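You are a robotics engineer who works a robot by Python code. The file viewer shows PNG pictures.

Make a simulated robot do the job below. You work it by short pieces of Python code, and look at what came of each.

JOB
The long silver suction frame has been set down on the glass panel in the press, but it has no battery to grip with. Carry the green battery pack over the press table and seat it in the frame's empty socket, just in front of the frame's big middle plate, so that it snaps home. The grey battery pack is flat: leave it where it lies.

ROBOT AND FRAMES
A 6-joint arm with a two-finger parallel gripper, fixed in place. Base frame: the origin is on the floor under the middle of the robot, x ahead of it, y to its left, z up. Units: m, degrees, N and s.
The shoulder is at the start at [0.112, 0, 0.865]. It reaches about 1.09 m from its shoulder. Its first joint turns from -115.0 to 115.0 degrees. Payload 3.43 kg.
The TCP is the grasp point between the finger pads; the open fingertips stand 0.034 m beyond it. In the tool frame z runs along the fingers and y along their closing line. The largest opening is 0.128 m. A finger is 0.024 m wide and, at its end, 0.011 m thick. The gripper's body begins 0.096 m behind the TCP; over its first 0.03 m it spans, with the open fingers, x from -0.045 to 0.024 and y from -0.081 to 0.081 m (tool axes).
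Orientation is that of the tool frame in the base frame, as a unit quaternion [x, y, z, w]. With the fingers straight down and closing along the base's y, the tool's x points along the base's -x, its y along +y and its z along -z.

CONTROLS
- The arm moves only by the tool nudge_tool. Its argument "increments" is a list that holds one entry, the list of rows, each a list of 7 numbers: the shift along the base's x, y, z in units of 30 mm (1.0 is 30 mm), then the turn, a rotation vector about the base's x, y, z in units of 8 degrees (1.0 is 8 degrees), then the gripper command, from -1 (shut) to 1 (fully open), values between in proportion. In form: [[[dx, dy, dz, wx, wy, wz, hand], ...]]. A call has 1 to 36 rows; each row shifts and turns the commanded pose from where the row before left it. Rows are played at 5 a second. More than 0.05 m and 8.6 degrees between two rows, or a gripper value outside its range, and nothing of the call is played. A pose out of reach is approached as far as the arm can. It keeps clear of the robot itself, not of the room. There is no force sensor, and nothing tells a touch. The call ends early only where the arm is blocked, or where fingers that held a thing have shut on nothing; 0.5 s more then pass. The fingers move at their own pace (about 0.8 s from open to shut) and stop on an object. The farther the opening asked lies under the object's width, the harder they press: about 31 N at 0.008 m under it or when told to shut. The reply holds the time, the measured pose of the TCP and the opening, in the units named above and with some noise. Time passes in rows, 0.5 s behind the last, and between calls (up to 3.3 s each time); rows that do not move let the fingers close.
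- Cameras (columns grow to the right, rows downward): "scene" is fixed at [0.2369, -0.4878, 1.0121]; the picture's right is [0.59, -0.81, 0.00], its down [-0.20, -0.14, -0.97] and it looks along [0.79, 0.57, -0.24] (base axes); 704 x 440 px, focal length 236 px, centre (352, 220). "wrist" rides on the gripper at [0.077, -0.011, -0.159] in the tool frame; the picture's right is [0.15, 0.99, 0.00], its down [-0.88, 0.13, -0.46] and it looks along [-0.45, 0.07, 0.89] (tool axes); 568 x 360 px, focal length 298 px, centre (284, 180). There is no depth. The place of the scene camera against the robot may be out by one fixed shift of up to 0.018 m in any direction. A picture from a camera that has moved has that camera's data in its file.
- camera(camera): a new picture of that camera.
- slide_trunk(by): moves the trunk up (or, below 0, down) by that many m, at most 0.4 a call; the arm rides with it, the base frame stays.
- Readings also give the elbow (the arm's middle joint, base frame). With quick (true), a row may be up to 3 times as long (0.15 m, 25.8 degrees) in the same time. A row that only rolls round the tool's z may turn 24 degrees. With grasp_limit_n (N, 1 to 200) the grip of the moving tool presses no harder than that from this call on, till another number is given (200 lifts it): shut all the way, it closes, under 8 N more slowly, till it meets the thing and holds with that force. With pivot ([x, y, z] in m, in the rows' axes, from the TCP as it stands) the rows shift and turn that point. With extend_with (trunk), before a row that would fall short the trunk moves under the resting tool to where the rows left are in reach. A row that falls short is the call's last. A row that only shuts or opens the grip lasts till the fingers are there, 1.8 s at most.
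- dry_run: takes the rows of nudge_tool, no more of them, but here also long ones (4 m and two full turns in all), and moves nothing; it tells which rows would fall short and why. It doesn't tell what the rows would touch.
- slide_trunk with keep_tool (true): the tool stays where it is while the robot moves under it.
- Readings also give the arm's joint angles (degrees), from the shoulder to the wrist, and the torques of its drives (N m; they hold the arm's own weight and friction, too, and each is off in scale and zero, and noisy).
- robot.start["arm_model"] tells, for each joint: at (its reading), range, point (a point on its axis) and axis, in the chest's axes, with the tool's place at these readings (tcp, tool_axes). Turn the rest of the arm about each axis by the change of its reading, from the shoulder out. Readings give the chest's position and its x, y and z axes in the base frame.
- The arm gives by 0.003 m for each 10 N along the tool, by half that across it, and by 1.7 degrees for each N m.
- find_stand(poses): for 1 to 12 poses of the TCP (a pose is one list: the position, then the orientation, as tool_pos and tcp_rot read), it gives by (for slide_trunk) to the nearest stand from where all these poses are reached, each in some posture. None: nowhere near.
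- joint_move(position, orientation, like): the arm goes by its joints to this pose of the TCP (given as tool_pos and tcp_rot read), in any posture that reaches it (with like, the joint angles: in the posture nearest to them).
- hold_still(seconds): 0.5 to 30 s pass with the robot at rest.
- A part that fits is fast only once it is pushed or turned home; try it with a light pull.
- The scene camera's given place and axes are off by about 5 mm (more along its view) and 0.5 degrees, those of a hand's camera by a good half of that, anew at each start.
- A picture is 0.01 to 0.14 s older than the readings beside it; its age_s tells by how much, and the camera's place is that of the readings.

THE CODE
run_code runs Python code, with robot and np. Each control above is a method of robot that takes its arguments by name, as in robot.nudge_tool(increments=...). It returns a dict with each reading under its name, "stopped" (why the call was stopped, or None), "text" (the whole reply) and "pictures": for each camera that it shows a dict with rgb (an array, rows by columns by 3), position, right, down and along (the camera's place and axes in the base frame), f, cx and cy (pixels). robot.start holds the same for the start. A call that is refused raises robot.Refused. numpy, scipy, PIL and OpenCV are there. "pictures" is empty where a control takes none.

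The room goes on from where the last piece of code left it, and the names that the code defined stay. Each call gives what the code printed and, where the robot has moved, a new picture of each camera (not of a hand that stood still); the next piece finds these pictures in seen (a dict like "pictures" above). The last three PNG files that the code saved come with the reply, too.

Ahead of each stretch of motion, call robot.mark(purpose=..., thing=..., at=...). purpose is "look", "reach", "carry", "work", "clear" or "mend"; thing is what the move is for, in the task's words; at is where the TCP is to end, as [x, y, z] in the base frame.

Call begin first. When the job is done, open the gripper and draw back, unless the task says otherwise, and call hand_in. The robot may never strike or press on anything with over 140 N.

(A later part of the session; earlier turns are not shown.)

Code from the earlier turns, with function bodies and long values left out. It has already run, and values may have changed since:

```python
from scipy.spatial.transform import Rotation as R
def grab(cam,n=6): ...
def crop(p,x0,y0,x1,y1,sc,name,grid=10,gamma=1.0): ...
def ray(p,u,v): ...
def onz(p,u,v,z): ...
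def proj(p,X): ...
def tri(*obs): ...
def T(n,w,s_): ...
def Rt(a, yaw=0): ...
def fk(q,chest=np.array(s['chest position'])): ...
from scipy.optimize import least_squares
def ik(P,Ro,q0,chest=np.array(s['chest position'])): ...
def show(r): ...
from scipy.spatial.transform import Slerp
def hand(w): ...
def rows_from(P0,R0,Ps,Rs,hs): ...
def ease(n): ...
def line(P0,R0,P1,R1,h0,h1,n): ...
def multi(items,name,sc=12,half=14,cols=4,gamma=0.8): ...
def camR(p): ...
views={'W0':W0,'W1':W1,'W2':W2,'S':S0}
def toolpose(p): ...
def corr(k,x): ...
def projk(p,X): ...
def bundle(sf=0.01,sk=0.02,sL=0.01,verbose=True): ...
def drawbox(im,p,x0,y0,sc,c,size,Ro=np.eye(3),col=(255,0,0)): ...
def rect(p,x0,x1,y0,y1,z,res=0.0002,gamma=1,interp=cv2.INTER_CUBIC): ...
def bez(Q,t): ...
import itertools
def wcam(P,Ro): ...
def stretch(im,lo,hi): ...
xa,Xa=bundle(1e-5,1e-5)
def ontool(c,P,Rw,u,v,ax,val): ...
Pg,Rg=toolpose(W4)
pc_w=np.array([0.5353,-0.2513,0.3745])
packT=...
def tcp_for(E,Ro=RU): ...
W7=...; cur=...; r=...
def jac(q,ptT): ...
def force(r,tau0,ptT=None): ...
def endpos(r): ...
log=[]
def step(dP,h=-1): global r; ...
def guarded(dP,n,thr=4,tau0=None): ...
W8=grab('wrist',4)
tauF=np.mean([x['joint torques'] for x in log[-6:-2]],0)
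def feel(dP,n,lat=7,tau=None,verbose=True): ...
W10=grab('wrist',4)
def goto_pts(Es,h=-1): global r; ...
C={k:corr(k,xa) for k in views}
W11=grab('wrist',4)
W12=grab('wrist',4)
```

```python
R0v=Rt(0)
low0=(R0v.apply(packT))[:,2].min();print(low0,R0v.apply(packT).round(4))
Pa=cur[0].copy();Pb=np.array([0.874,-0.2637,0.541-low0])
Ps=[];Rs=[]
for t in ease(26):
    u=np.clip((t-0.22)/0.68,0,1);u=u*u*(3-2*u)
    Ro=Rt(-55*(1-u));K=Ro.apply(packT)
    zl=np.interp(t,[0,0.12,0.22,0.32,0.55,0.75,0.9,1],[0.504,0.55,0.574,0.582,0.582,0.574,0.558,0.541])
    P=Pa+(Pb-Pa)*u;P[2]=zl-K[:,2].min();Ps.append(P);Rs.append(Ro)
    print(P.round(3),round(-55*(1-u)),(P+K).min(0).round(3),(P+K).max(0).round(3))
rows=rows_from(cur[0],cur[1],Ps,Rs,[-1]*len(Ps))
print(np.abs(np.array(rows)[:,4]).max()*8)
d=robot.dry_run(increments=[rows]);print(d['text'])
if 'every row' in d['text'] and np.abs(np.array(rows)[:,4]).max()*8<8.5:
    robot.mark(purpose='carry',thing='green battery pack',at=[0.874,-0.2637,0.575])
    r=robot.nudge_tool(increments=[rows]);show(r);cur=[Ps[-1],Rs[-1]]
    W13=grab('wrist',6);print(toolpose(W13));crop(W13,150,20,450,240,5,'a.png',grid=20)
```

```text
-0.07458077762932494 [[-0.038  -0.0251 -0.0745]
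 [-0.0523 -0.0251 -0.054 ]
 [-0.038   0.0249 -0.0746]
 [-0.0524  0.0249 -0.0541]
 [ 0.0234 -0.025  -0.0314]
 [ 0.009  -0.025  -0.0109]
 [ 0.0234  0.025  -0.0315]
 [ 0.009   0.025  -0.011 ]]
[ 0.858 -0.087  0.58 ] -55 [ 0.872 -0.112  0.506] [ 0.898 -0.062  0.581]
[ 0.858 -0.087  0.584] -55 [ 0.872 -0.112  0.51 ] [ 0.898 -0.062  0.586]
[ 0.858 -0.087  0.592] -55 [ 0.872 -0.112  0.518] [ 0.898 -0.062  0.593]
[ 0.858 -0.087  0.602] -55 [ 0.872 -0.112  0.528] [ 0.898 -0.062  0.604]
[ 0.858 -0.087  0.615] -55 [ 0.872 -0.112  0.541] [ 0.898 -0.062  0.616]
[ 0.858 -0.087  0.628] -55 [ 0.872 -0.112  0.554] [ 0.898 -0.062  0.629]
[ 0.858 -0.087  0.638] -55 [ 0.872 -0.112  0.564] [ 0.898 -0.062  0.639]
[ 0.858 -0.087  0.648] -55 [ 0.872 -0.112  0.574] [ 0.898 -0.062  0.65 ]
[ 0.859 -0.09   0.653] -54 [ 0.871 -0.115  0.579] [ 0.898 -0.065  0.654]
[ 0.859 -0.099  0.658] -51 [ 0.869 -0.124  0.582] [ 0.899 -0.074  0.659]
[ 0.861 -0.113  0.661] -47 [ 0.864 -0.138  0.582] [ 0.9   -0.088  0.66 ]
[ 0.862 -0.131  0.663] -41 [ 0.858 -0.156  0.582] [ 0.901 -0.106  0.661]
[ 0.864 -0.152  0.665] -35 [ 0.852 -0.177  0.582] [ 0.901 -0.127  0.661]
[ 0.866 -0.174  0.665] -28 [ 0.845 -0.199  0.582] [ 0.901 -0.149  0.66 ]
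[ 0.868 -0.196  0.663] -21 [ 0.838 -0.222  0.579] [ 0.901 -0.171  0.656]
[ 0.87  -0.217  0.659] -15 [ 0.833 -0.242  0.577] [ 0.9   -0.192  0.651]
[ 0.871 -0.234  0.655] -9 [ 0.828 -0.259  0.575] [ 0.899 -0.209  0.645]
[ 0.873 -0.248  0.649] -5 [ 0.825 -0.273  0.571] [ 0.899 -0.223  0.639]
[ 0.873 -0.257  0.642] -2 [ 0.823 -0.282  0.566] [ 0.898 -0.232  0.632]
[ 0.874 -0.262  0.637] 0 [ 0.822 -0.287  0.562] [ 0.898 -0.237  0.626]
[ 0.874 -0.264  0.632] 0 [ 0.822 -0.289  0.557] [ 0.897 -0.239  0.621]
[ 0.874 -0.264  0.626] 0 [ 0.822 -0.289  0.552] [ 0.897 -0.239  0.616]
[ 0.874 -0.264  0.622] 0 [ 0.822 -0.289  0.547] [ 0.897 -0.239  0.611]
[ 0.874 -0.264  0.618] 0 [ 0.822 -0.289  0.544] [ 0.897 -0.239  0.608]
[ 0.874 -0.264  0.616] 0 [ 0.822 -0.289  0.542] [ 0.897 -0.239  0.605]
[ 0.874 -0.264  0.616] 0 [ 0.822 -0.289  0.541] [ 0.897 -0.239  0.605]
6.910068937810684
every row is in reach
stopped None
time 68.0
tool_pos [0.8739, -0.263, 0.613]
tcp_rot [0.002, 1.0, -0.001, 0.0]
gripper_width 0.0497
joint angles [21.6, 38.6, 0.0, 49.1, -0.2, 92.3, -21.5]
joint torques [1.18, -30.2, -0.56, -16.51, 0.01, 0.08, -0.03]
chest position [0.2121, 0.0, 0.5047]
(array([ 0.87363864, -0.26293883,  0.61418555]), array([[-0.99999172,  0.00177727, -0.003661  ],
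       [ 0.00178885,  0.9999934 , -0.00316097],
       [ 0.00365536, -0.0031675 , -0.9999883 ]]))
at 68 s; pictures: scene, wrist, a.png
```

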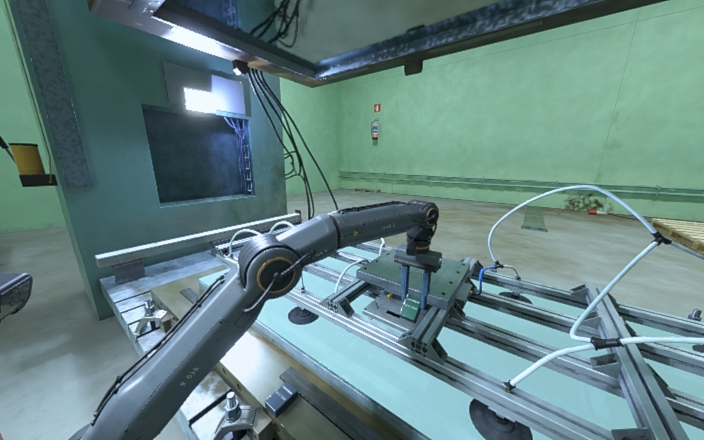

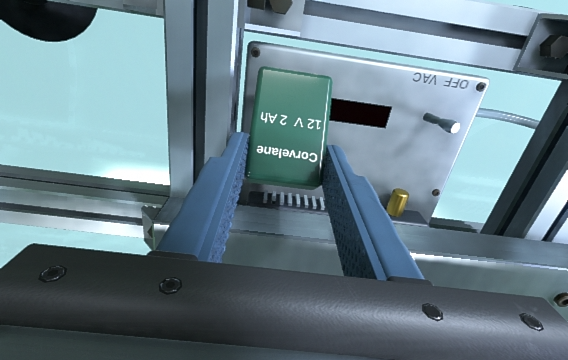

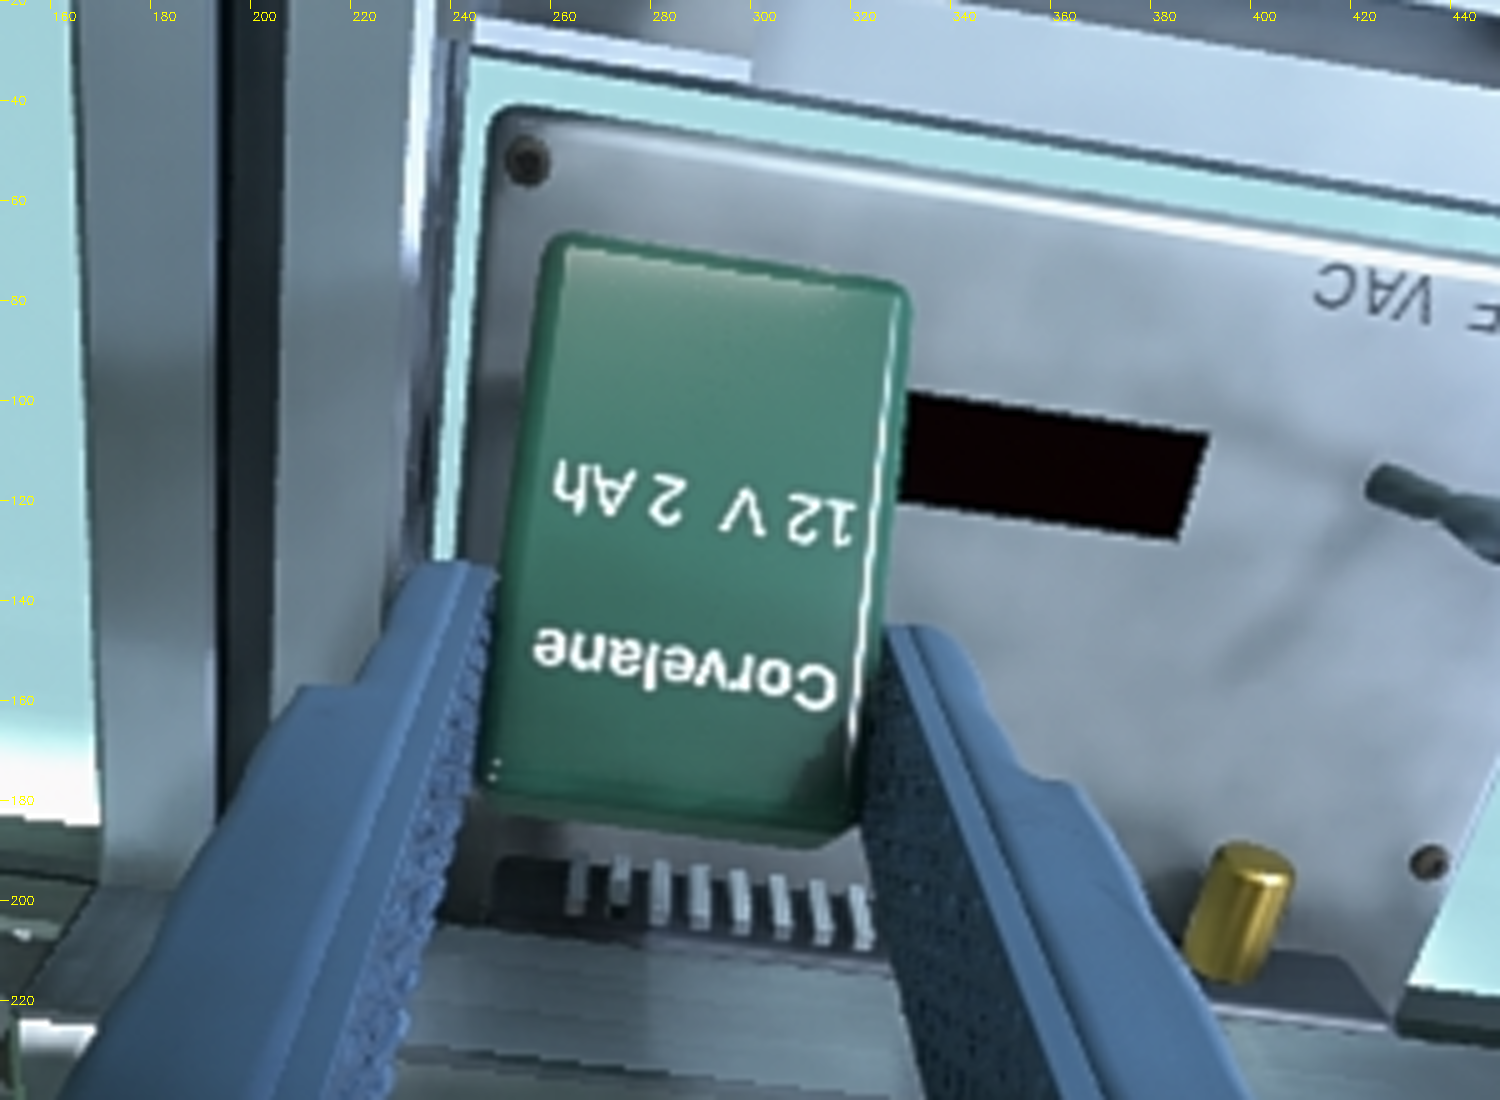

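```python
views['W13']=W13;C['W13']=corr('W13',xa)
print('rail inner',onz(C['W13'],235,60,0.565),'disp',[onz(C['W13'],*uv,0.5325).round(4) for uv in [(392,106.3),(385.7,128.3)]],'screw',onz(C['W13'],255.5,52,0.533),onz(C['W13'],435.7,192.3,0.533),'toggle',onz(C['W13'],426.5,116.5,0.532))
gT=np.array([0,0,0.024])
def vstep(dP,n,tau,fmax=25,lat=10,h=-1):
    for i in range(n):
        rr=step(np.array(dP),h);F=force(rr,tau,gT)
        print('cmd',cur[0].round(4),'meas',rr['tool_pos'],'F',F.round(1),(np.array(rr['joint torques'])-tau).round(1),rr['gripper_width'],rr['stopped'])
        if abs(F[2])>fmax or np.hypot(*F[:2])>lat or rr['stopped']: return True
    return False
tauV=np.array(r['joint torques'])
robot.mark(purpose='carry',thing='green battery pack',at=[0.874,-0.2637,0.575])
vstep([0,-0.0001,-0.005],8,tauV)
W14=grab('wrist',6);print(toolpose(W14)[0]);crop(W14,150,0,450,240,5,'a.png',grid=20)
S14=grab('scene',4);crop(S14,370,270,450,350,12,'b.png',grid=10)
```

```text
rail inner [ 0.8207864  -0.30250713  0.565     ] disp [array([ 0.8409, -0.1833,  0.5325]), array([ 0.8588, -0.1831,  0.5325])] screw [ 0.81672019 -0.29267793  0.533     ] [ 0.90969162 -0.12178209  0.533     ] toggle [ 0.84506622 -0.15353321  0.532     ]
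cmd [ 0.874  -0.2638  0.6106] meas [0.8739, -0.2632, 0.6079] F [-0.2  0.2  1. ] [ 0.1  0.6  0.1  0.4 -0.  -0.1 -0. ] 0.0497 None
cmd [ 0.874  -0.2639  0.6056] meas [0.8739, -0.2632, 0.6047] F [-0.4  0.1  4.1] [-0.   2.4  0.1  1.9  0.  -0.1 -0. ] 0.0497 None
cmd [ 0.874  -0.264   0.6006] meas [0.8741, -0.2632, 0.6046] F [ 2.4 -0.6 15.7] [-0.5  9.1  0.1  8.2 -0.2  0.6  0.1] 0.0497 None
cmd [ 0.874  -0.2641  0.5956] meas [0.8763, -0.2631, 0.604] F [ 8.1 -0.3 22.4] [ 2.4 11.7  0.1 13.2 -0.7  2.  -0. ] 0.0498 None
cmd [ 0.874  -0.2642  0.5906] meas [0.8739, -0.2628, 0.5917] F [1.1 0.3 8.5] [-0.4  5.1  0.3  4.3 -0.3  0.2  0.1] 0.0498 None
cmd [ 0.874  -0.2643  0.5856] meas [0.8737, -0.2634, 0.5912] F [ 3.9 -0.8 15.6] [-0.1  8.7  0.3  8.6 -0.2  1.  -0. ] 0.0498 None
cmd [ 0.874  -0.2644  0.5806] meas [0.874, -0.2642, 0.5842] F [ 3.5 -0.4 13.7] [ 0.1  7.2  0.1  7.9 -0.3  0.8  0. ] 0.0498 None
cmd [ 0.874  -0.2645  0.5756] meas [0.8741, -0.2634, 0.5782] F [ 2.4  0.6 12.2] [ 0.6  6.1 -0.   6.9 -0.4  0.4  0. ] 0.0494 None
[ 0.87487046 -0.26441131  0.58151654]
at 73 s; pictures: scene, wrist, a.png, b.png
```

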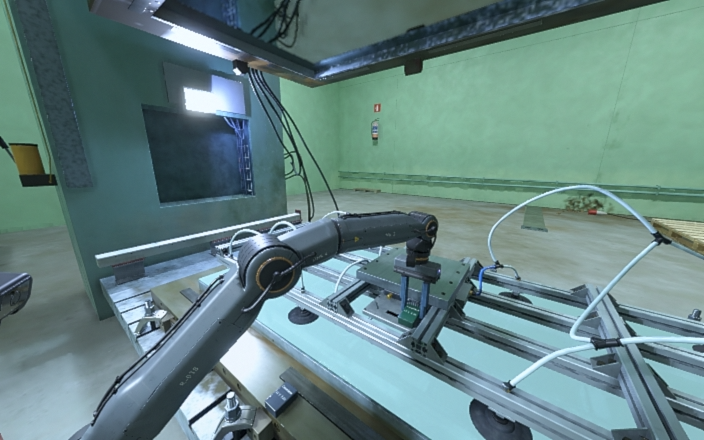

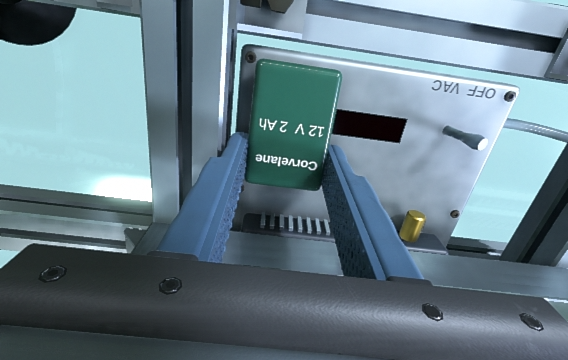

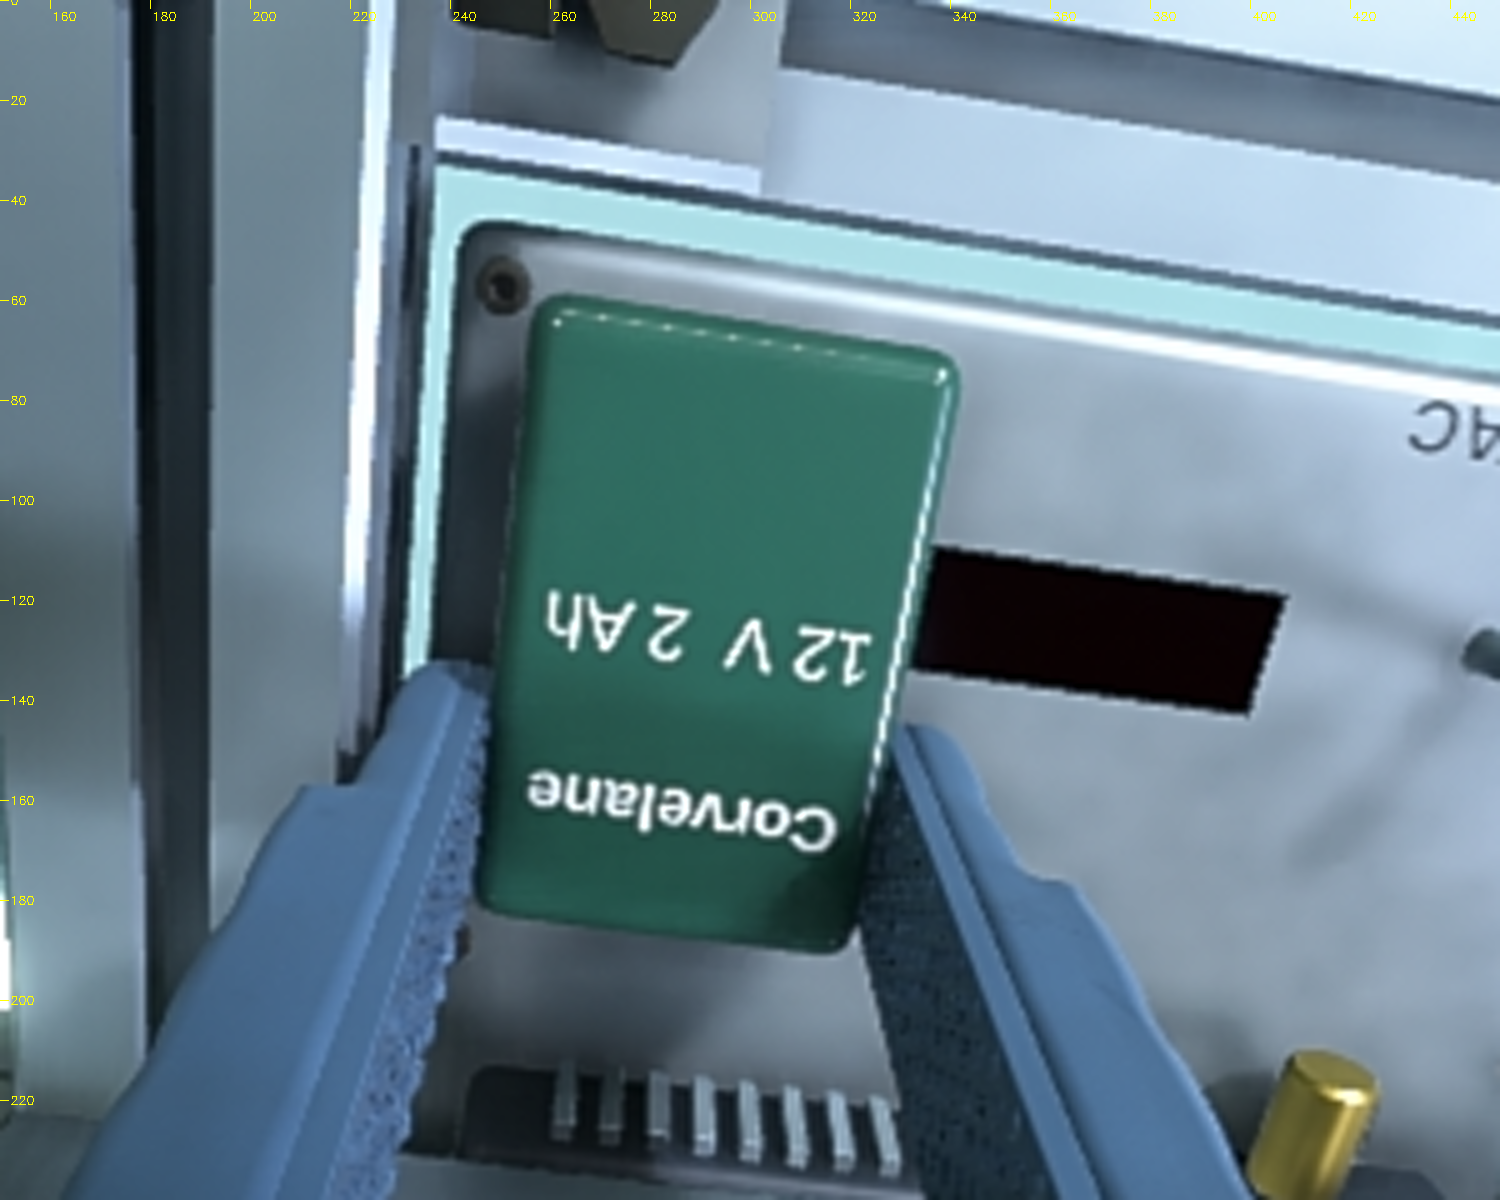

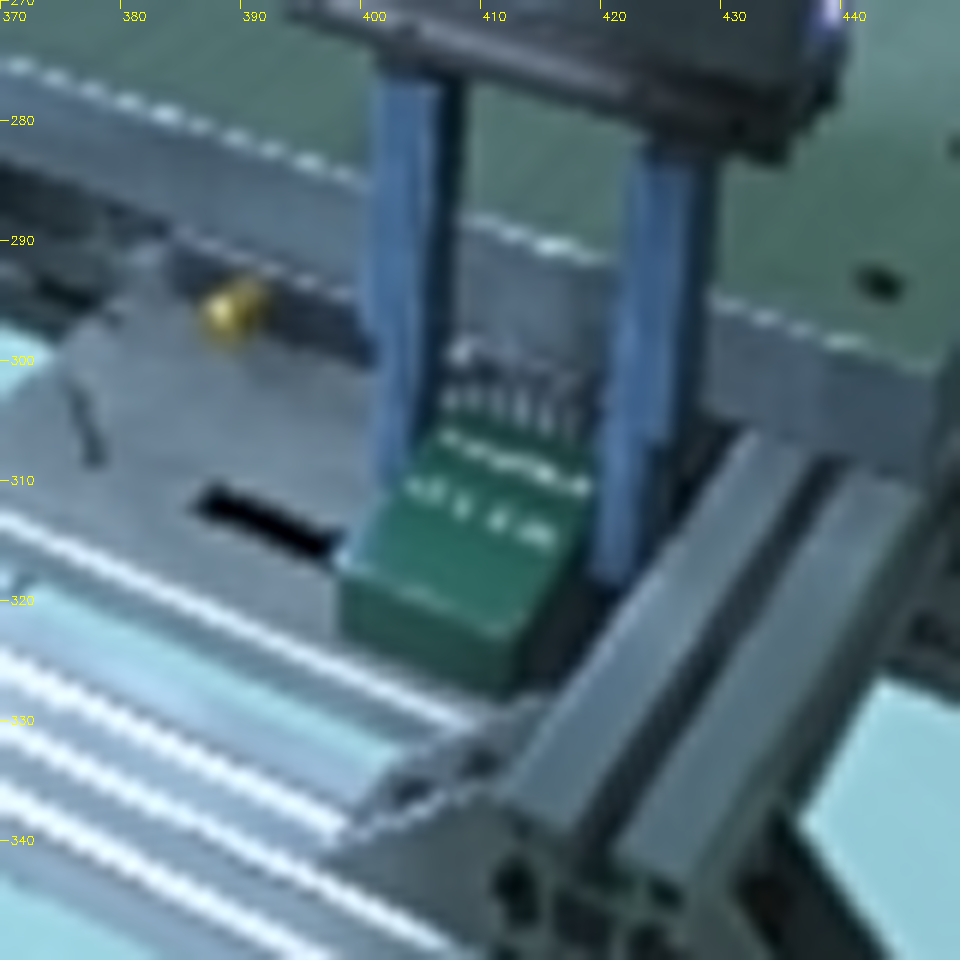

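```python
from scipy.ndimage import map_coordinates, gaussian_filter
def cw(w):
    views['Wx']=w;c=corr('Wx',xa);del views['Wx'];return c
camT=wcam(np.zeros(3),R.identity())
pcT=Rg.T@(pc_w-Pg);pRT=Rg.T.copy()
gx,gy=np.meshgrid(np.arange(-0.012,0.029,0.0005),np.arange(-0.0205,0.0205,0.0005));G=np.c_[gx.ravel(),gy.ravel(),np.full(gx.size,0.0125)]
def samp(im,c,Ro):
    U=projk(camT,c+G@Ro.T)-0.5;v=map_coordinates(im,[U[:,1],U[:,0]],order=1);return (v-v.mean())/v.std()
def white(w,s_):
    a=w['rgb'][...,0].astype(float);return gaussian_filter(a,s_)
track=[np.array([0,0,0,0,np.radians(28),0])]
def packpose(w,x0=None):
    x=track[0].copy() if x0 is None else x0
    def pose(x):
        Q=R.from_rotvec(x[3:]).as_matrix();return gT+Q@(pcT-gT)+x[:3],Q@pRT
    for s_ in (3,1.5,0.7):
        t=samp(white(W13,s_),pcT,pRT);im=white(w,s_);xp=x.copy()
        o=least_squares(lambda x:np.r_[samp(im,*pose(x))-t,x[3]*200,x[5]*200,(x-xp)*np.array([100,100,300,0,20,0])*s_],x,x_scale=[1e-3]*3+[0.02]*3,diff_step=None,jac='3-point');x=o.x
    track[0]=x;c,Q=pose(x);P,Rw=toolpose(w)
    print('fit',(o.cost/len(G)).round(3),'in hand',(x[:3]*1e3).round(1),np.degrees(x[3:]).round(1),'| world',(P+Rw@c).round(4),R.from_matrix(Rw@Q).as_euler('xyz',degrees=True).round(1),'tcp',P.round(4))
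    return P+Rw@c,Rw@Q
_=packpose(W14)
```

```text
fit 0.016 in hand [-2.   0.  -1.8] [-0.  28.5 -0. ] | world [ 0.8548 -0.2644  0.55  ] [-0.  -5.9 -0.1] tcp [ 0.8749 -0.2644  0.5815]
at 73 s; pictures: none, as the robot has not moved
```

```python
robot.mark(purpose='work',thing='green battery pack',at=[0.870,-0.2637,0.574])
vstep([-0.002,0.0004,-0.004],2,tauV,fmax=30,lat=12)
vstep([0,0,-0.003],3,tauV,fmax=27,lat=12)
W15=grab('wrist',6);_=packpose(W15);crop(W15,150,0,450,240,5,'a.png',grid=20)
```

```text
cmd [ 0.872  -0.2641  0.5716] meas [0.8718, -0.2634, 0.574] F [ 1.  -0.4 10.7] [ 0.   5.8  0.1  5.7  0.   0.2 -0. ] 0.0499 None
cmd [ 0.87   -0.2637  0.5676] meas [0.8715, -0.2631, 0.5728] F [ 4.1 -1.7 17.6] [ 0.2  9.8  0.1  9.9  0.1  1.1 -0. ] 0.0499 None
cmd [ 0.87   -0.2637  0.5646] meas [0.8714, -0.2631, 0.5727] F [ 3.3  0.6 24.3] [ 1.9 13.5  0.3 12.9 -0.4  0.6 -0. ] 0.0495 None
cmd [ 0.87   -0.2637  0.5616] meas [0.8712, -0.2631, 0.5726] F [ 6.4 -1.2 30.1] [ 1.3 17.2  0.2 16.5 -0.3  1.6 -0. ] 0.0495 None
fit 0.022 in hand [-2.7 -0.1 -2.1] [-0.  35.2  0.1] | world [ 0.8503 -0.2638  0.5456] [-0.2  0.1 -0.1] tcp [ 0.8702 -0.2636  0.5746]
at 74 s; pictures: scene, wrist, a.png
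```

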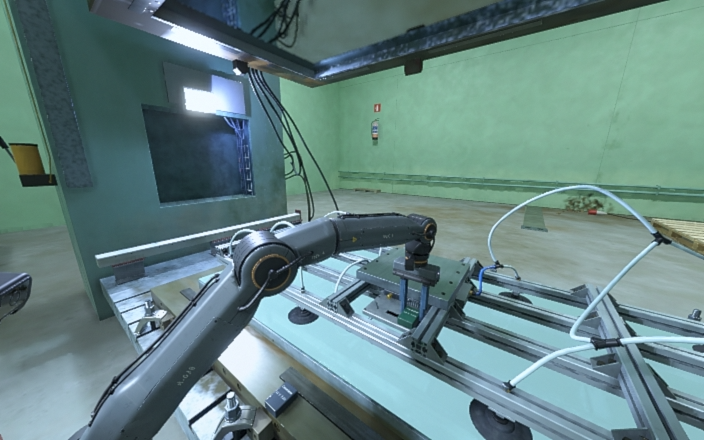

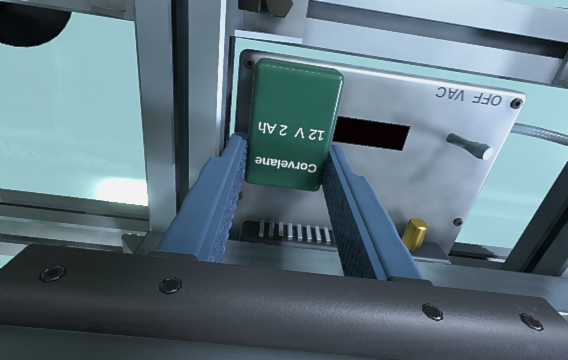

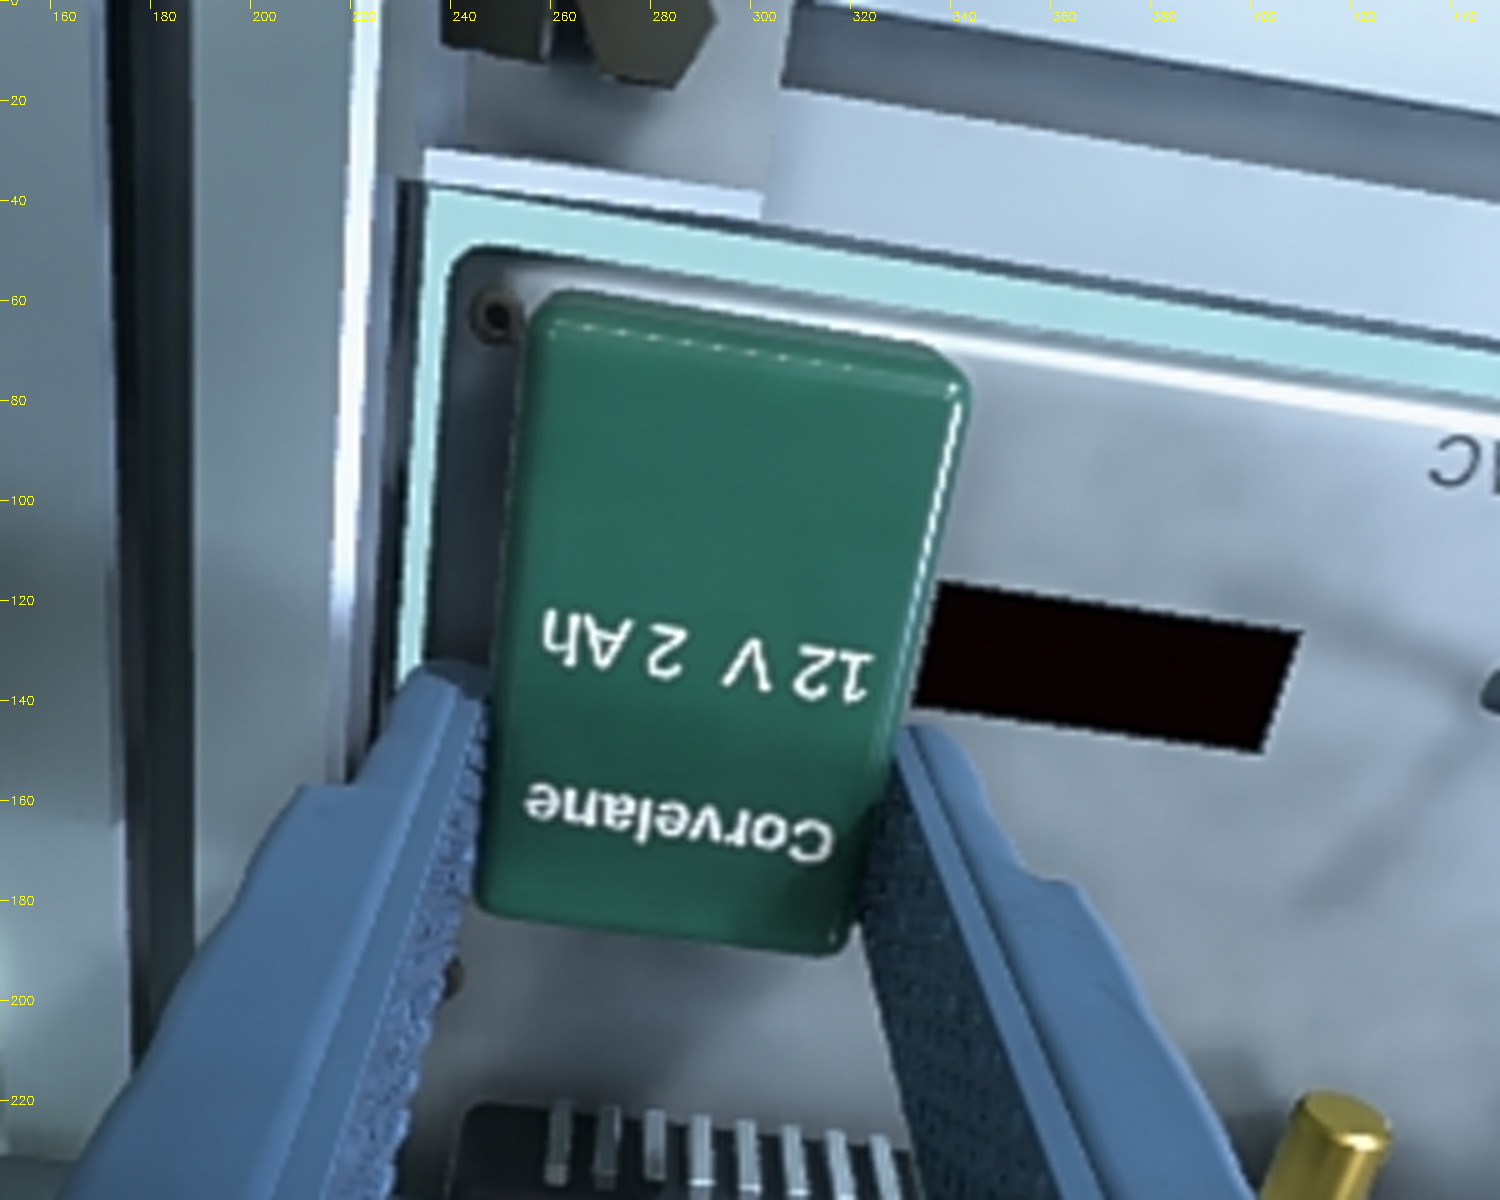

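```python
robot.mark(purpose='work',thing='green battery pack',at=[0.870,-0.2637,0.578])
vstep([0,0,0.0134],1,tauV,fmax=40)
vstep([0,0,0.004],1,tauV,fmax=40)
W16=grab('wrist',6);_=packpose(W16)
```

```text
cmd [ 0.87   -0.2637  0.575 ] meas [0.8699, -0.2626, 0.5724] F [0.8 0.3 1.6] [-0.   1.6  0.1  0.6 -0.2  0.2  0. ] 0.0495 None
cmd [ 0.87   -0.2637  0.579 ] meas [0.8689, -0.2635, 0.578] F [ 0.3 -0.3  0.5] [-0.3  1.  -0.1 -0.   0.   0.1 -0. ] 0.0495 None
fit 0.023 in hand [-2.7 -0.  -2.1] [-0.  35.2  0.1] | world [ 0.849  -0.2634  0.5493] [-0.2  0.3 -0.2] tcp [ 0.869  -0.2633  0.578 ]
at 75 s; pictures: scene, wrist
```

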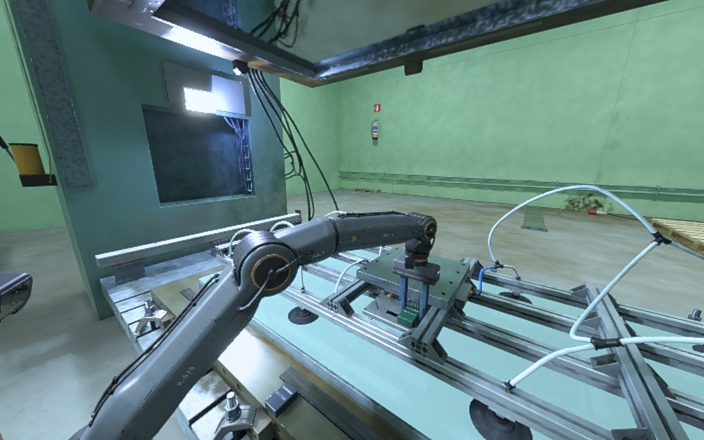

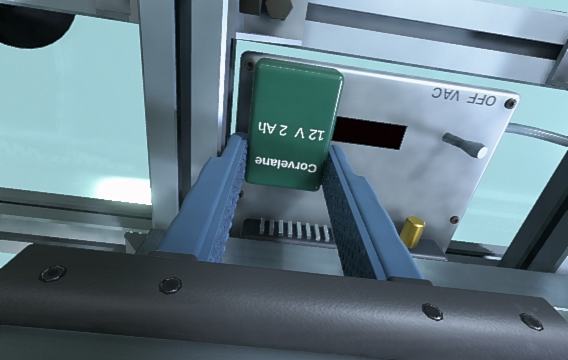

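```python
offW=np.array([0.020,0,0])   # TCP minus pack centre, flat, yaw 0
ZN=0.5755
def go(Ps,h=-1,Rs=None):
    global r
    Ps=[np.array(p,float) for p in Ps];Rs=[cur[1]]*len(Ps) if Rs is None else Rs
    r=robot.nudge_tool(increments=[rows_from(cur[0],cur[1],Ps,Rs,[h]*len(Ps))]);cur[0]=Ps[-1];cur[1]=Rs[-1];log.append(r);return r
def try_at(x,y,deep=0.013):
    X,Y=x+offW[0],y+offW[1];p=cur[0].copy();tau=np.array(r['joint torques'])
    robot.mark(purpose='work',thing='green battery pack',at=[X,Y,ZN-0.002])
    go([[p[0]*0.8+X*0.2,p[1]*0.8+Y*0.2,ZN+0.014],[X,Y,ZN+0.014],[X,Y,ZN+0.004],[X,Y,ZN-0.003],[X,Y,ZN-0.009],[X,Y,ZN-deep]])
    F1=force(r,tau,gT);p1=r['tool_pos']
    if r['stopped']: print(r['stopped']);return True
    go([[X,Y,ZN-0.003],[X,Y,ZN+0.003]]);F2=force(r,tau,gT)
    print((x,y),'press',p1,F1.round(1),'pull',r['tool_pos'],F2.round(1),r['gripper_width'])
    return F2[2]<-3.5 or np.hypot(*F2[:2])>5 or abs(p1[2]-0.5728)>0.003
for x in (0.863,0.871,0.879):
    if try_at(x,-0.2645): break
W17=grab('wrist',6);_=packpose(W17)
```

```text
(0.863, -0.2645) press [0.8839, -0.2643, 0.5727] [ 1.1 -0.6 25.9] pull [0.8831, -0.2651, 0.5772] [ 0.1  0.2 -0.1] 0.0495
(0.871, -0.2645) press [0.8914, -0.2645, 0.5719] [-0.8 -0.1 25.8] pull [0.8927, -0.2639, 0.5761] [-0.1 -0.1 -1.2] 0.0495
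(0.879, -0.2645) press [0.8998, -0.2647, 0.5723] [ 4.   0.5 25.3] pull [0.8975, -0.2643, 0.578] [ 0.  -0.1 -0.1] 0.0495
fit 0.026 in hand [-2.7 -0.  -2.1] [-0.  35.3  0.1] | world [ 0.8789 -0.2665  0.5476] [-0.2  0.3 -0.2] tcp [ 0.8989 -0.2664  0.5764]
at 82 s; pictures: scene, wrist
```

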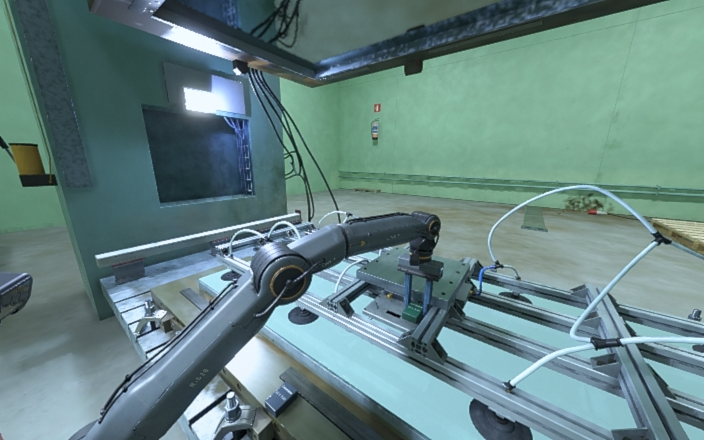

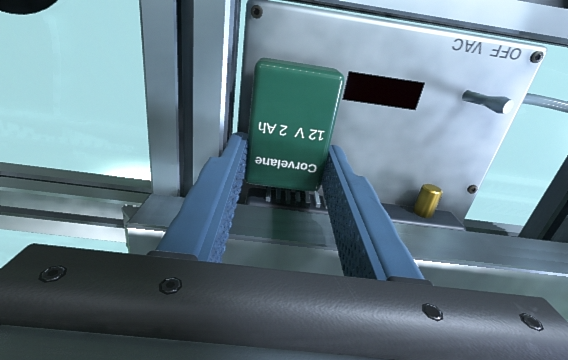

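```python
def inhand():
    x=track[0];Q=R.from_rotvec(x[3:]).as_matrix();c=gT+Q@(pcT-gT)+x[:3]
    return np.array([c+(Q@pRT)@np.array(v) for v in itertools.product([-0.0375,0.0375],[-0.025,0.025],[-0.0125,0.0125])])
KT=inhand()
Rc=R.from_euler('x',14,degrees=True)*Rt(-14)
K=Rc.apply(KT);i=K[:,2].argmin();cT=KT[i];print(K[i])
Pc=np.array([0.852,-0.262,0.540])-K[i];print(Pc,(Pc+K).max(0))
p=cur[0].copy()
Ps,Rs,_=line(p+[0,0,0.008],cur[1],Pc+[0,0,0.003],Rc,-1,-1,6)
Ps=[p+[0,0,0.006]]+Ps+[Pc];Rs=[cur[1]]+Rs+[Rc]
fingT=np.array(list(itertools.product([-0.012,0.012],[-0.036,0.036],[0.034,-0.012])))
for P,Ro in zip(Ps,Rs): print((P+Ro.apply(KT)).min(0).round(3),(P+Ro.apply(KT)).max(0).round(3),(P+Ro.apply(fingT)).min(0).round(3))
robot.mark(purpose='look',thing="the frame's empty socket",at=(Pc-[0,0,0.008]).tolist())
go(Ps,Rs=Rs);tau=np.array(r['joint torques'])
for k in range(8):
    step(np.array([0,0,-0.002]));F=force(r,tau,cT)
    print((cur[0]+Rc.apply(cT)).round(4),(np.array(r['tool_pos'])+R.from_quat(r['tcp_rot']).apply(cT)).round(4),F.round(1))
    if np.linalg.norm(F)>4.5: break
W18=grab('wrist',6);c_,Q_=packpose(W18);print(c_+Q_@[-0.0375,-0.025,-0.0125])
```

```text
[-0.04582474 -0.01133222 -0.05832993]
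[ 0.89782474 -0.25066778  0.59832993] [ 0.92484275 -0.21347465  0.59295506]
[ 0.841 -0.29   0.543] [ 0.917 -0.24   0.568] [ 0.887 -0.3    0.55 ]
[ 0.842 -0.288  0.545] [ 0.917 -0.238  0.572] [ 0.887 -0.3    0.553]
[ 0.842 -0.285  0.544] [ 0.919 -0.233  0.577] [ 0.886 -0.298  0.553]
[ 0.843 -0.281  0.543] [ 0.921 -0.227  0.583] [ 0.885 -0.295  0.555]
[ 0.844 -0.277  0.543] [ 0.923 -0.22   0.589] [ 0.884 -0.292  0.556]
[ 0.846 -0.273  0.543] [ 0.924 -0.215  0.594] [ 0.883 -0.29   0.557]
[ 0.846 -0.272  0.543] [ 0.925 -0.213  0.596] [ 0.883 -0.289  0.558]
[ 0.846 -0.272  0.54 ] [ 0.925 -0.213  0.593] [ 0.883 -0.289  0.555]
[ 0.852 -0.262  0.538] [ 0.852  -0.2623  0.5367] [ 0.4  0.1 -0.2]
[ 0.852 -0.262  0.536] [ 0.8528 -0.2617  0.5348] [-0.2 -0.3  0.7]
[ 0.852 -0.262  0.534] [ 0.8515 -0.2618  0.5316] [-0.  -0.3  0.2]
[ 0.852 -0.262  0.532] [ 0.8507 -0.2616  0.5315] [ 0.2 -0.6  4.5]
fit 0.049 in hand [-2.7 -0.1 -2. ] [ 0.1 35.4  0.2] | world [ 0.885  -0.2431  0.5588] [ 14.2 -12.9  -3.5] tcp [ 0.8975 -0.251   0.5907]
[ 0.85126816 -0.26229718  0.53267527]
at 86 s; pictures: scene, wrist
```

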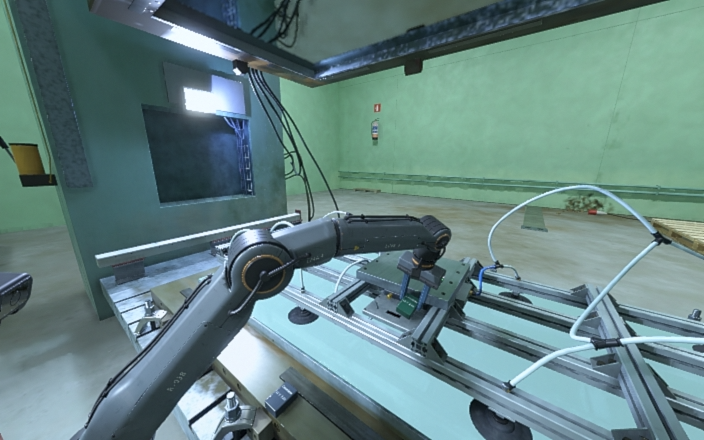

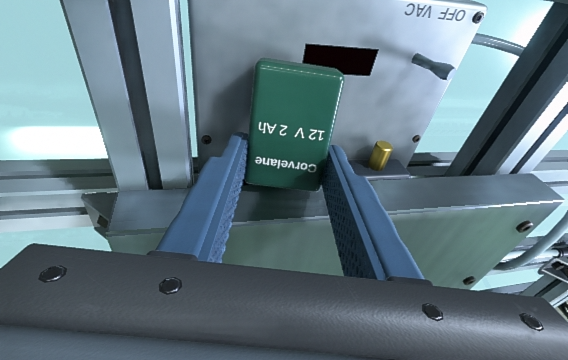

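```python
def dispstate(w):
    c=cw(w);gx,gy=np.meshgrid(np.linspace(0.843,0.857,10),np.linspace(-0.222,-0.187,25));U=projk(c,np.c_[gx.ravel(),gy.ravel(),np.full(gx.size,0.5325)]).astype(int)
    v=w['rgb'][np.clip(U[:,1],0,359),np.clip(U[:,0],0,567)];return v.mean(0).round(),v.max(0)
def try2(x,y,deep=0.018,up=0.028,Ro=R0v,off=offW):
    global Wp
    X,Y=x+off[0],y+off[1];p=cur[0].copy()
    robot.mark(purpose='work',thing='green battery pack',at=[X,Y,ZN-0.002])
    sl=Slerp([0,1],R.concatenate([cur[1],Ro]));f=[0.1,0.45,0.8,1]
    zs=[max(p[2]+0.008,ZN+up*0.5),ZN+up,ZN+up,ZN+up*0.7]
    go([[p[0]+(X-p[0])*t,p[1]+(Y-p[1])*t,z] for t,z in zip(f,zs)]+[[X,Y,ZN+0.009]],Rs=[sl(t) for t in f]+[Ro]);tau=np.array(r['joint torques'])
    go([[X,Y,ZN+0.002],[X,Y,ZN-0.004],[X,Y,ZN-deep*0.6],[X,Y,ZN-deep],[X,Y,ZN-deep]])
    F1=force(r,tau,gT);p1=r['tool_pos'];Wp=grab('wrist',3);print((x,y),'press',p1,F1.round(1),'display',dispstate(Wp));packpose(Wp)
    if r['stopped']: print(r['stopped']);return True
    if abs(p1[2]-0.5725)>0.003: return True
    go([[X,Y,ZN-0.005],[X,Y,ZN+0.002]]);F2=force(r,tau,gT)
    print('   pull',r['tool_pos'],F2.round(1),r['gripper_width'])
    return F2[2]<-2.5 or np.hypot(*F2[:2])>4
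print(try2(0.850,-0.2637))
```

```text
(0.85, -0.2637) press [0.8705, -0.2643, 0.5731] [-0.5  0.3 36.6] display (array([9., 1., 2.]), array([10,  2,  3], dtype=uint8))
fit 0.023 in hand [-2.7 -0.1 -2.2] [-0.1 35.4  0.1] | world [ 0.849  -0.2641  0.5444] [-0.2  0.3  0. ] tcp [ 0.869  -0.2639  0.5731]
   pull [0.8706, -0.2635, 0.5748] [ 0.4 -0.1  0.6] 0.0495
False
at 89 s; pictures: scene, wrist
```

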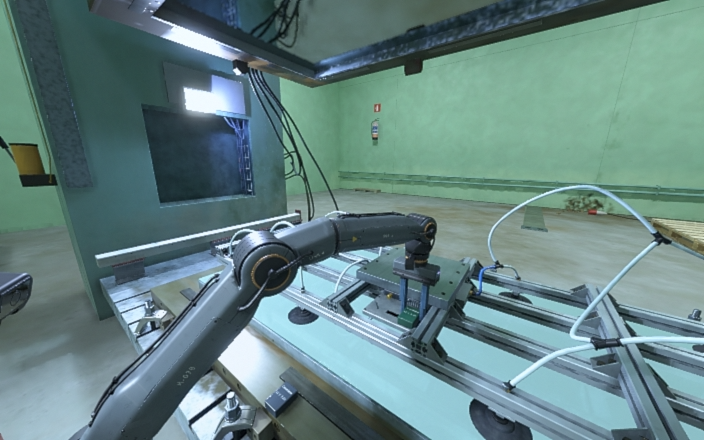

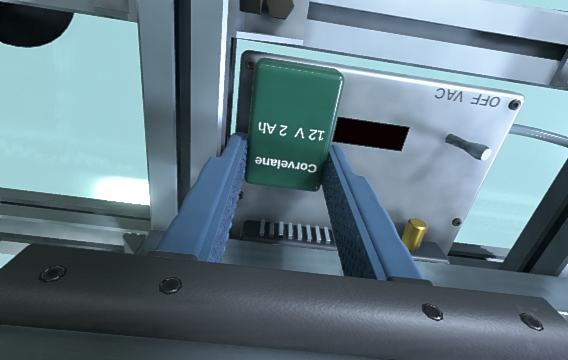

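```python
for x,y in ((0.857,-0.2637),(0.866,-0.2625)):
    if try2(x,y): print('HELD?');break
```

```text
(0.857, -0.2637) press [0.8756, -0.2625, 0.5717] [-1.4  0.5 37.4] display (array([9., 1., 2.]), array([10,  2,  4], dtype=uint8))
fit 0.023 in hand [-2.7 -0.1 -2.2] [-0.1 35.4  0.1] | world [ 0.8562 -0.264   0.5439] [-0.3  0.2  0.1] tcp [ 0.8761 -0.2637  0.5727]
   pull [0.8771, -0.2638, 0.575] [ 0.4 -0.1  0.3] 0.0495
(0.866, -0.2625) press [0.8855, -0.2621, 0.572] [-0.4  0.1 37.5] display (array([10.,  1.,  2.]), array([12,  3,  4], dtype=uint8))
fit 0.023 in hand [-2.7 -0.1 -2.2] [-0.1 35.5  0.1] | world [ 0.8654 -0.2625  0.5439] [-0.2  0.3  0.1] tcp [ 0.8853 -0.2623  0.5725]
   pull [0.8856, -0.2622, 0.576] [ 0.3 -0.1  0.3] 0.0495
at 96 s; pictures: scene, wrist
```

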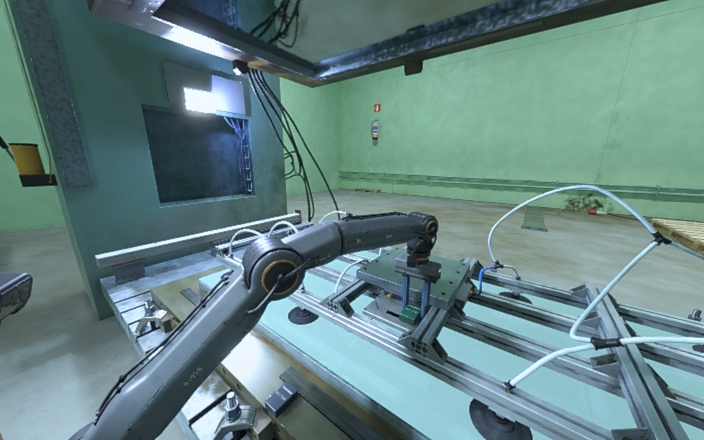

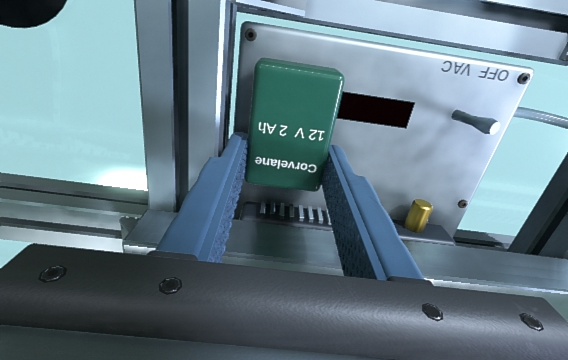

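```python
tau=np.array(r['joint torques'])
robot.mark(purpose='work',thing='green battery pack',at=[0.859,-0.2665,ZN-0.002])
def slide_to(x,y,z,ds=0.004,lat=14):
    tgt=np.array([x+offW[0],y+offW[1],z]);n=int(np.ceil(np.linalg.norm((tgt-cur[0])[:2])/ds));d=(tgt-cur[0])/n
    for i in range(n):
        step(d);F=force(r,tau,gT);e=(np.array(r['tool_pos'])-cur[0])*1e3
        print((cur[0]-offW).round(4)[:2],'lag',e[:2].round(1),'z',r['tool_pos'][2],F.round(1))
        if np.hypot(*F[:2])>lat or np.hypot(*e[:2])>4 or abs(r['tool_pos'][2]-0.5725)>0.0028 or r['stopped']: return True
    return False
go([[0.886,-0.264,ZN-0.002],[0.886,-0.2665,ZN-0.010]])
zz=ZN-0.010
hit=slide_to(0.882,-0.2668,zz) or slide_to(0.839,-0.2668,zz) or slide_to(0.839,-0.2605,zz) or slide_to(0.882,-0.2605,zz)
print(hit)
if not hit:
    go([[*cur[0][:2],ZN-0.003],[*cur[0][:2],ZN+0.002]]);print(r['tool_pos'],force(r,tau,gT).round(1))
Wp=grab('wrist',3);_=packpose(Wp);print(dispstate(Wp))
```

```text
[ 0.8692 -0.2666] lag [-1.6  0.2] z 0.5732 [-4.3  3.8 18.9]
[ 0.8724 -0.2666] lag [-1.6 -0.3] z 0.5722 [-6.4  1.6 18.8]
[ 0.8756 -0.2667] lag [-2.6 -0.5] z 0.5727 [-7.5  0.8 19.2]
[ 0.8788 -0.2667] lag [-2.  -0.7] z 0.5721 [-6.8  1.  17.6]
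[ 0.882  -0.2668] lag [-1.8  0.6] z 0.5731 [-7.1 -0.1 18.4]
[ 0.8781 -0.2668] lag [1.9 0.7] z 0.5732 [ 8.7 -0.7 21.2]
[ 0.8742 -0.2668] lag [1.3 1. ] z 0.5734 [ 3.9  0.8 22. ]
[ 0.8703 -0.2668] lag [ 0.8 -0.6] z 0.5716 [ 5.7  2.1 20.1]
[ 0.8664 -0.2668] lag [1.8 1.2] z 0.573 [ 5.7  1.8 18. ]
[ 0.8625 -0.2668] lag [ 2.2 -0.8] z 0.5726 [ 6.1  1.8 19.1]
[ 0.8585 -0.2668] lag [ 0.9 -0.9] z 0.5728 [ 3.6  1.5 20.2]
[ 0.8546 -0.2668] lag [ 1.5 -1.5] z 0.5724 [ 5.5 -1.9 20.7]
[ 0.8507 -0.2668] lag [ 3.8 -1.8] z 0.5729 [22.6 -5.8 19.8]
True
fit 0.023 in hand [-2.8 -0.1 -2.4] [-0.1 35.9  0.1] | world [ 0.8545 -0.2688  0.5444] [-0.2  0.2  0. ] tcp [ 0.8742 -0.2686  0.573 ]
(array([110.,  44.,  40.]), array([254, 165, 157], dtype=uint8))
at 103 s; pictures: scene, wrist
```

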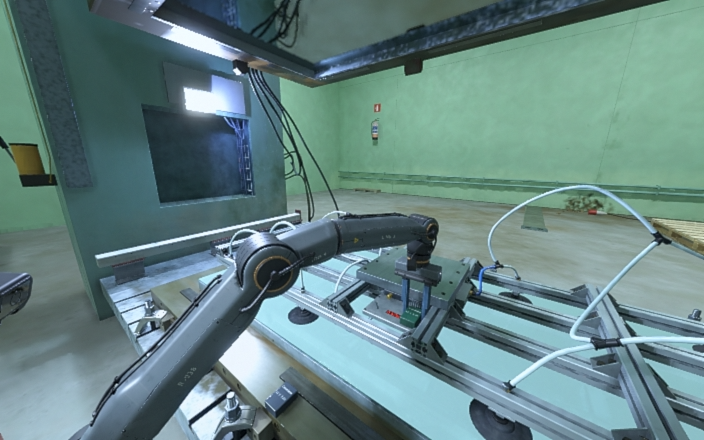

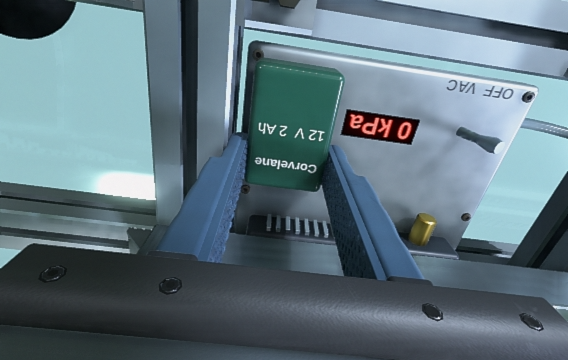

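```python
X,Y=0.8745,-0.2688
robot.mark(purpose='work',thing='green battery pack',at=[X,Y,ZN])
go([[X,Y,ZN-0.010],[X,Y,ZN-0.004],[X,Y,ZN+0.0025]]);print(r['tool_pos'],force(r,tau,gT).round(1),r['gripper_width'])
Wq=grab('wrist',6);_=packpose(Wq);print(dispstate(Wq))
crop(Wq,190,20,370,220,6,'a.png',grid=10,gamma=0.6)
c=cw(Wq)
for y in (-0.303,-0.305,-0.307): print(y,projk(c,[[0.83,y,0.52],[0.83,y,0.563],[0.862,y,0.563]]).round(1).tolist())
```

```text
[0.8746, -0.2687, 0.5729] [ 6.9  2.5 -6.6] 0.0495
fit 0.023 in hand [-2.8 -0.1 -2.4] [-0.1 35.9  0.1] | world [ 0.8545 -0.2688  0.5444] [-0.2  0.3  0. ] tcp [ 0.8741 -0.2686  0.5729]
(array([108.,  43.,  40.]), array([254, 162, 154], dtype=uint8))
-0.303 [[243.0, 73.7], [232.9, 85.7], [229.4, 142.8]]
-0.305 [[240.0, 73.2], [229.1, 85.1], [225.9, 142.4]]
-0.307 [[236.9, 72.8], [225.3, 84.6], [222.4, 141.9]]
at 104 s; pictures: scene, wrist, a.png
```

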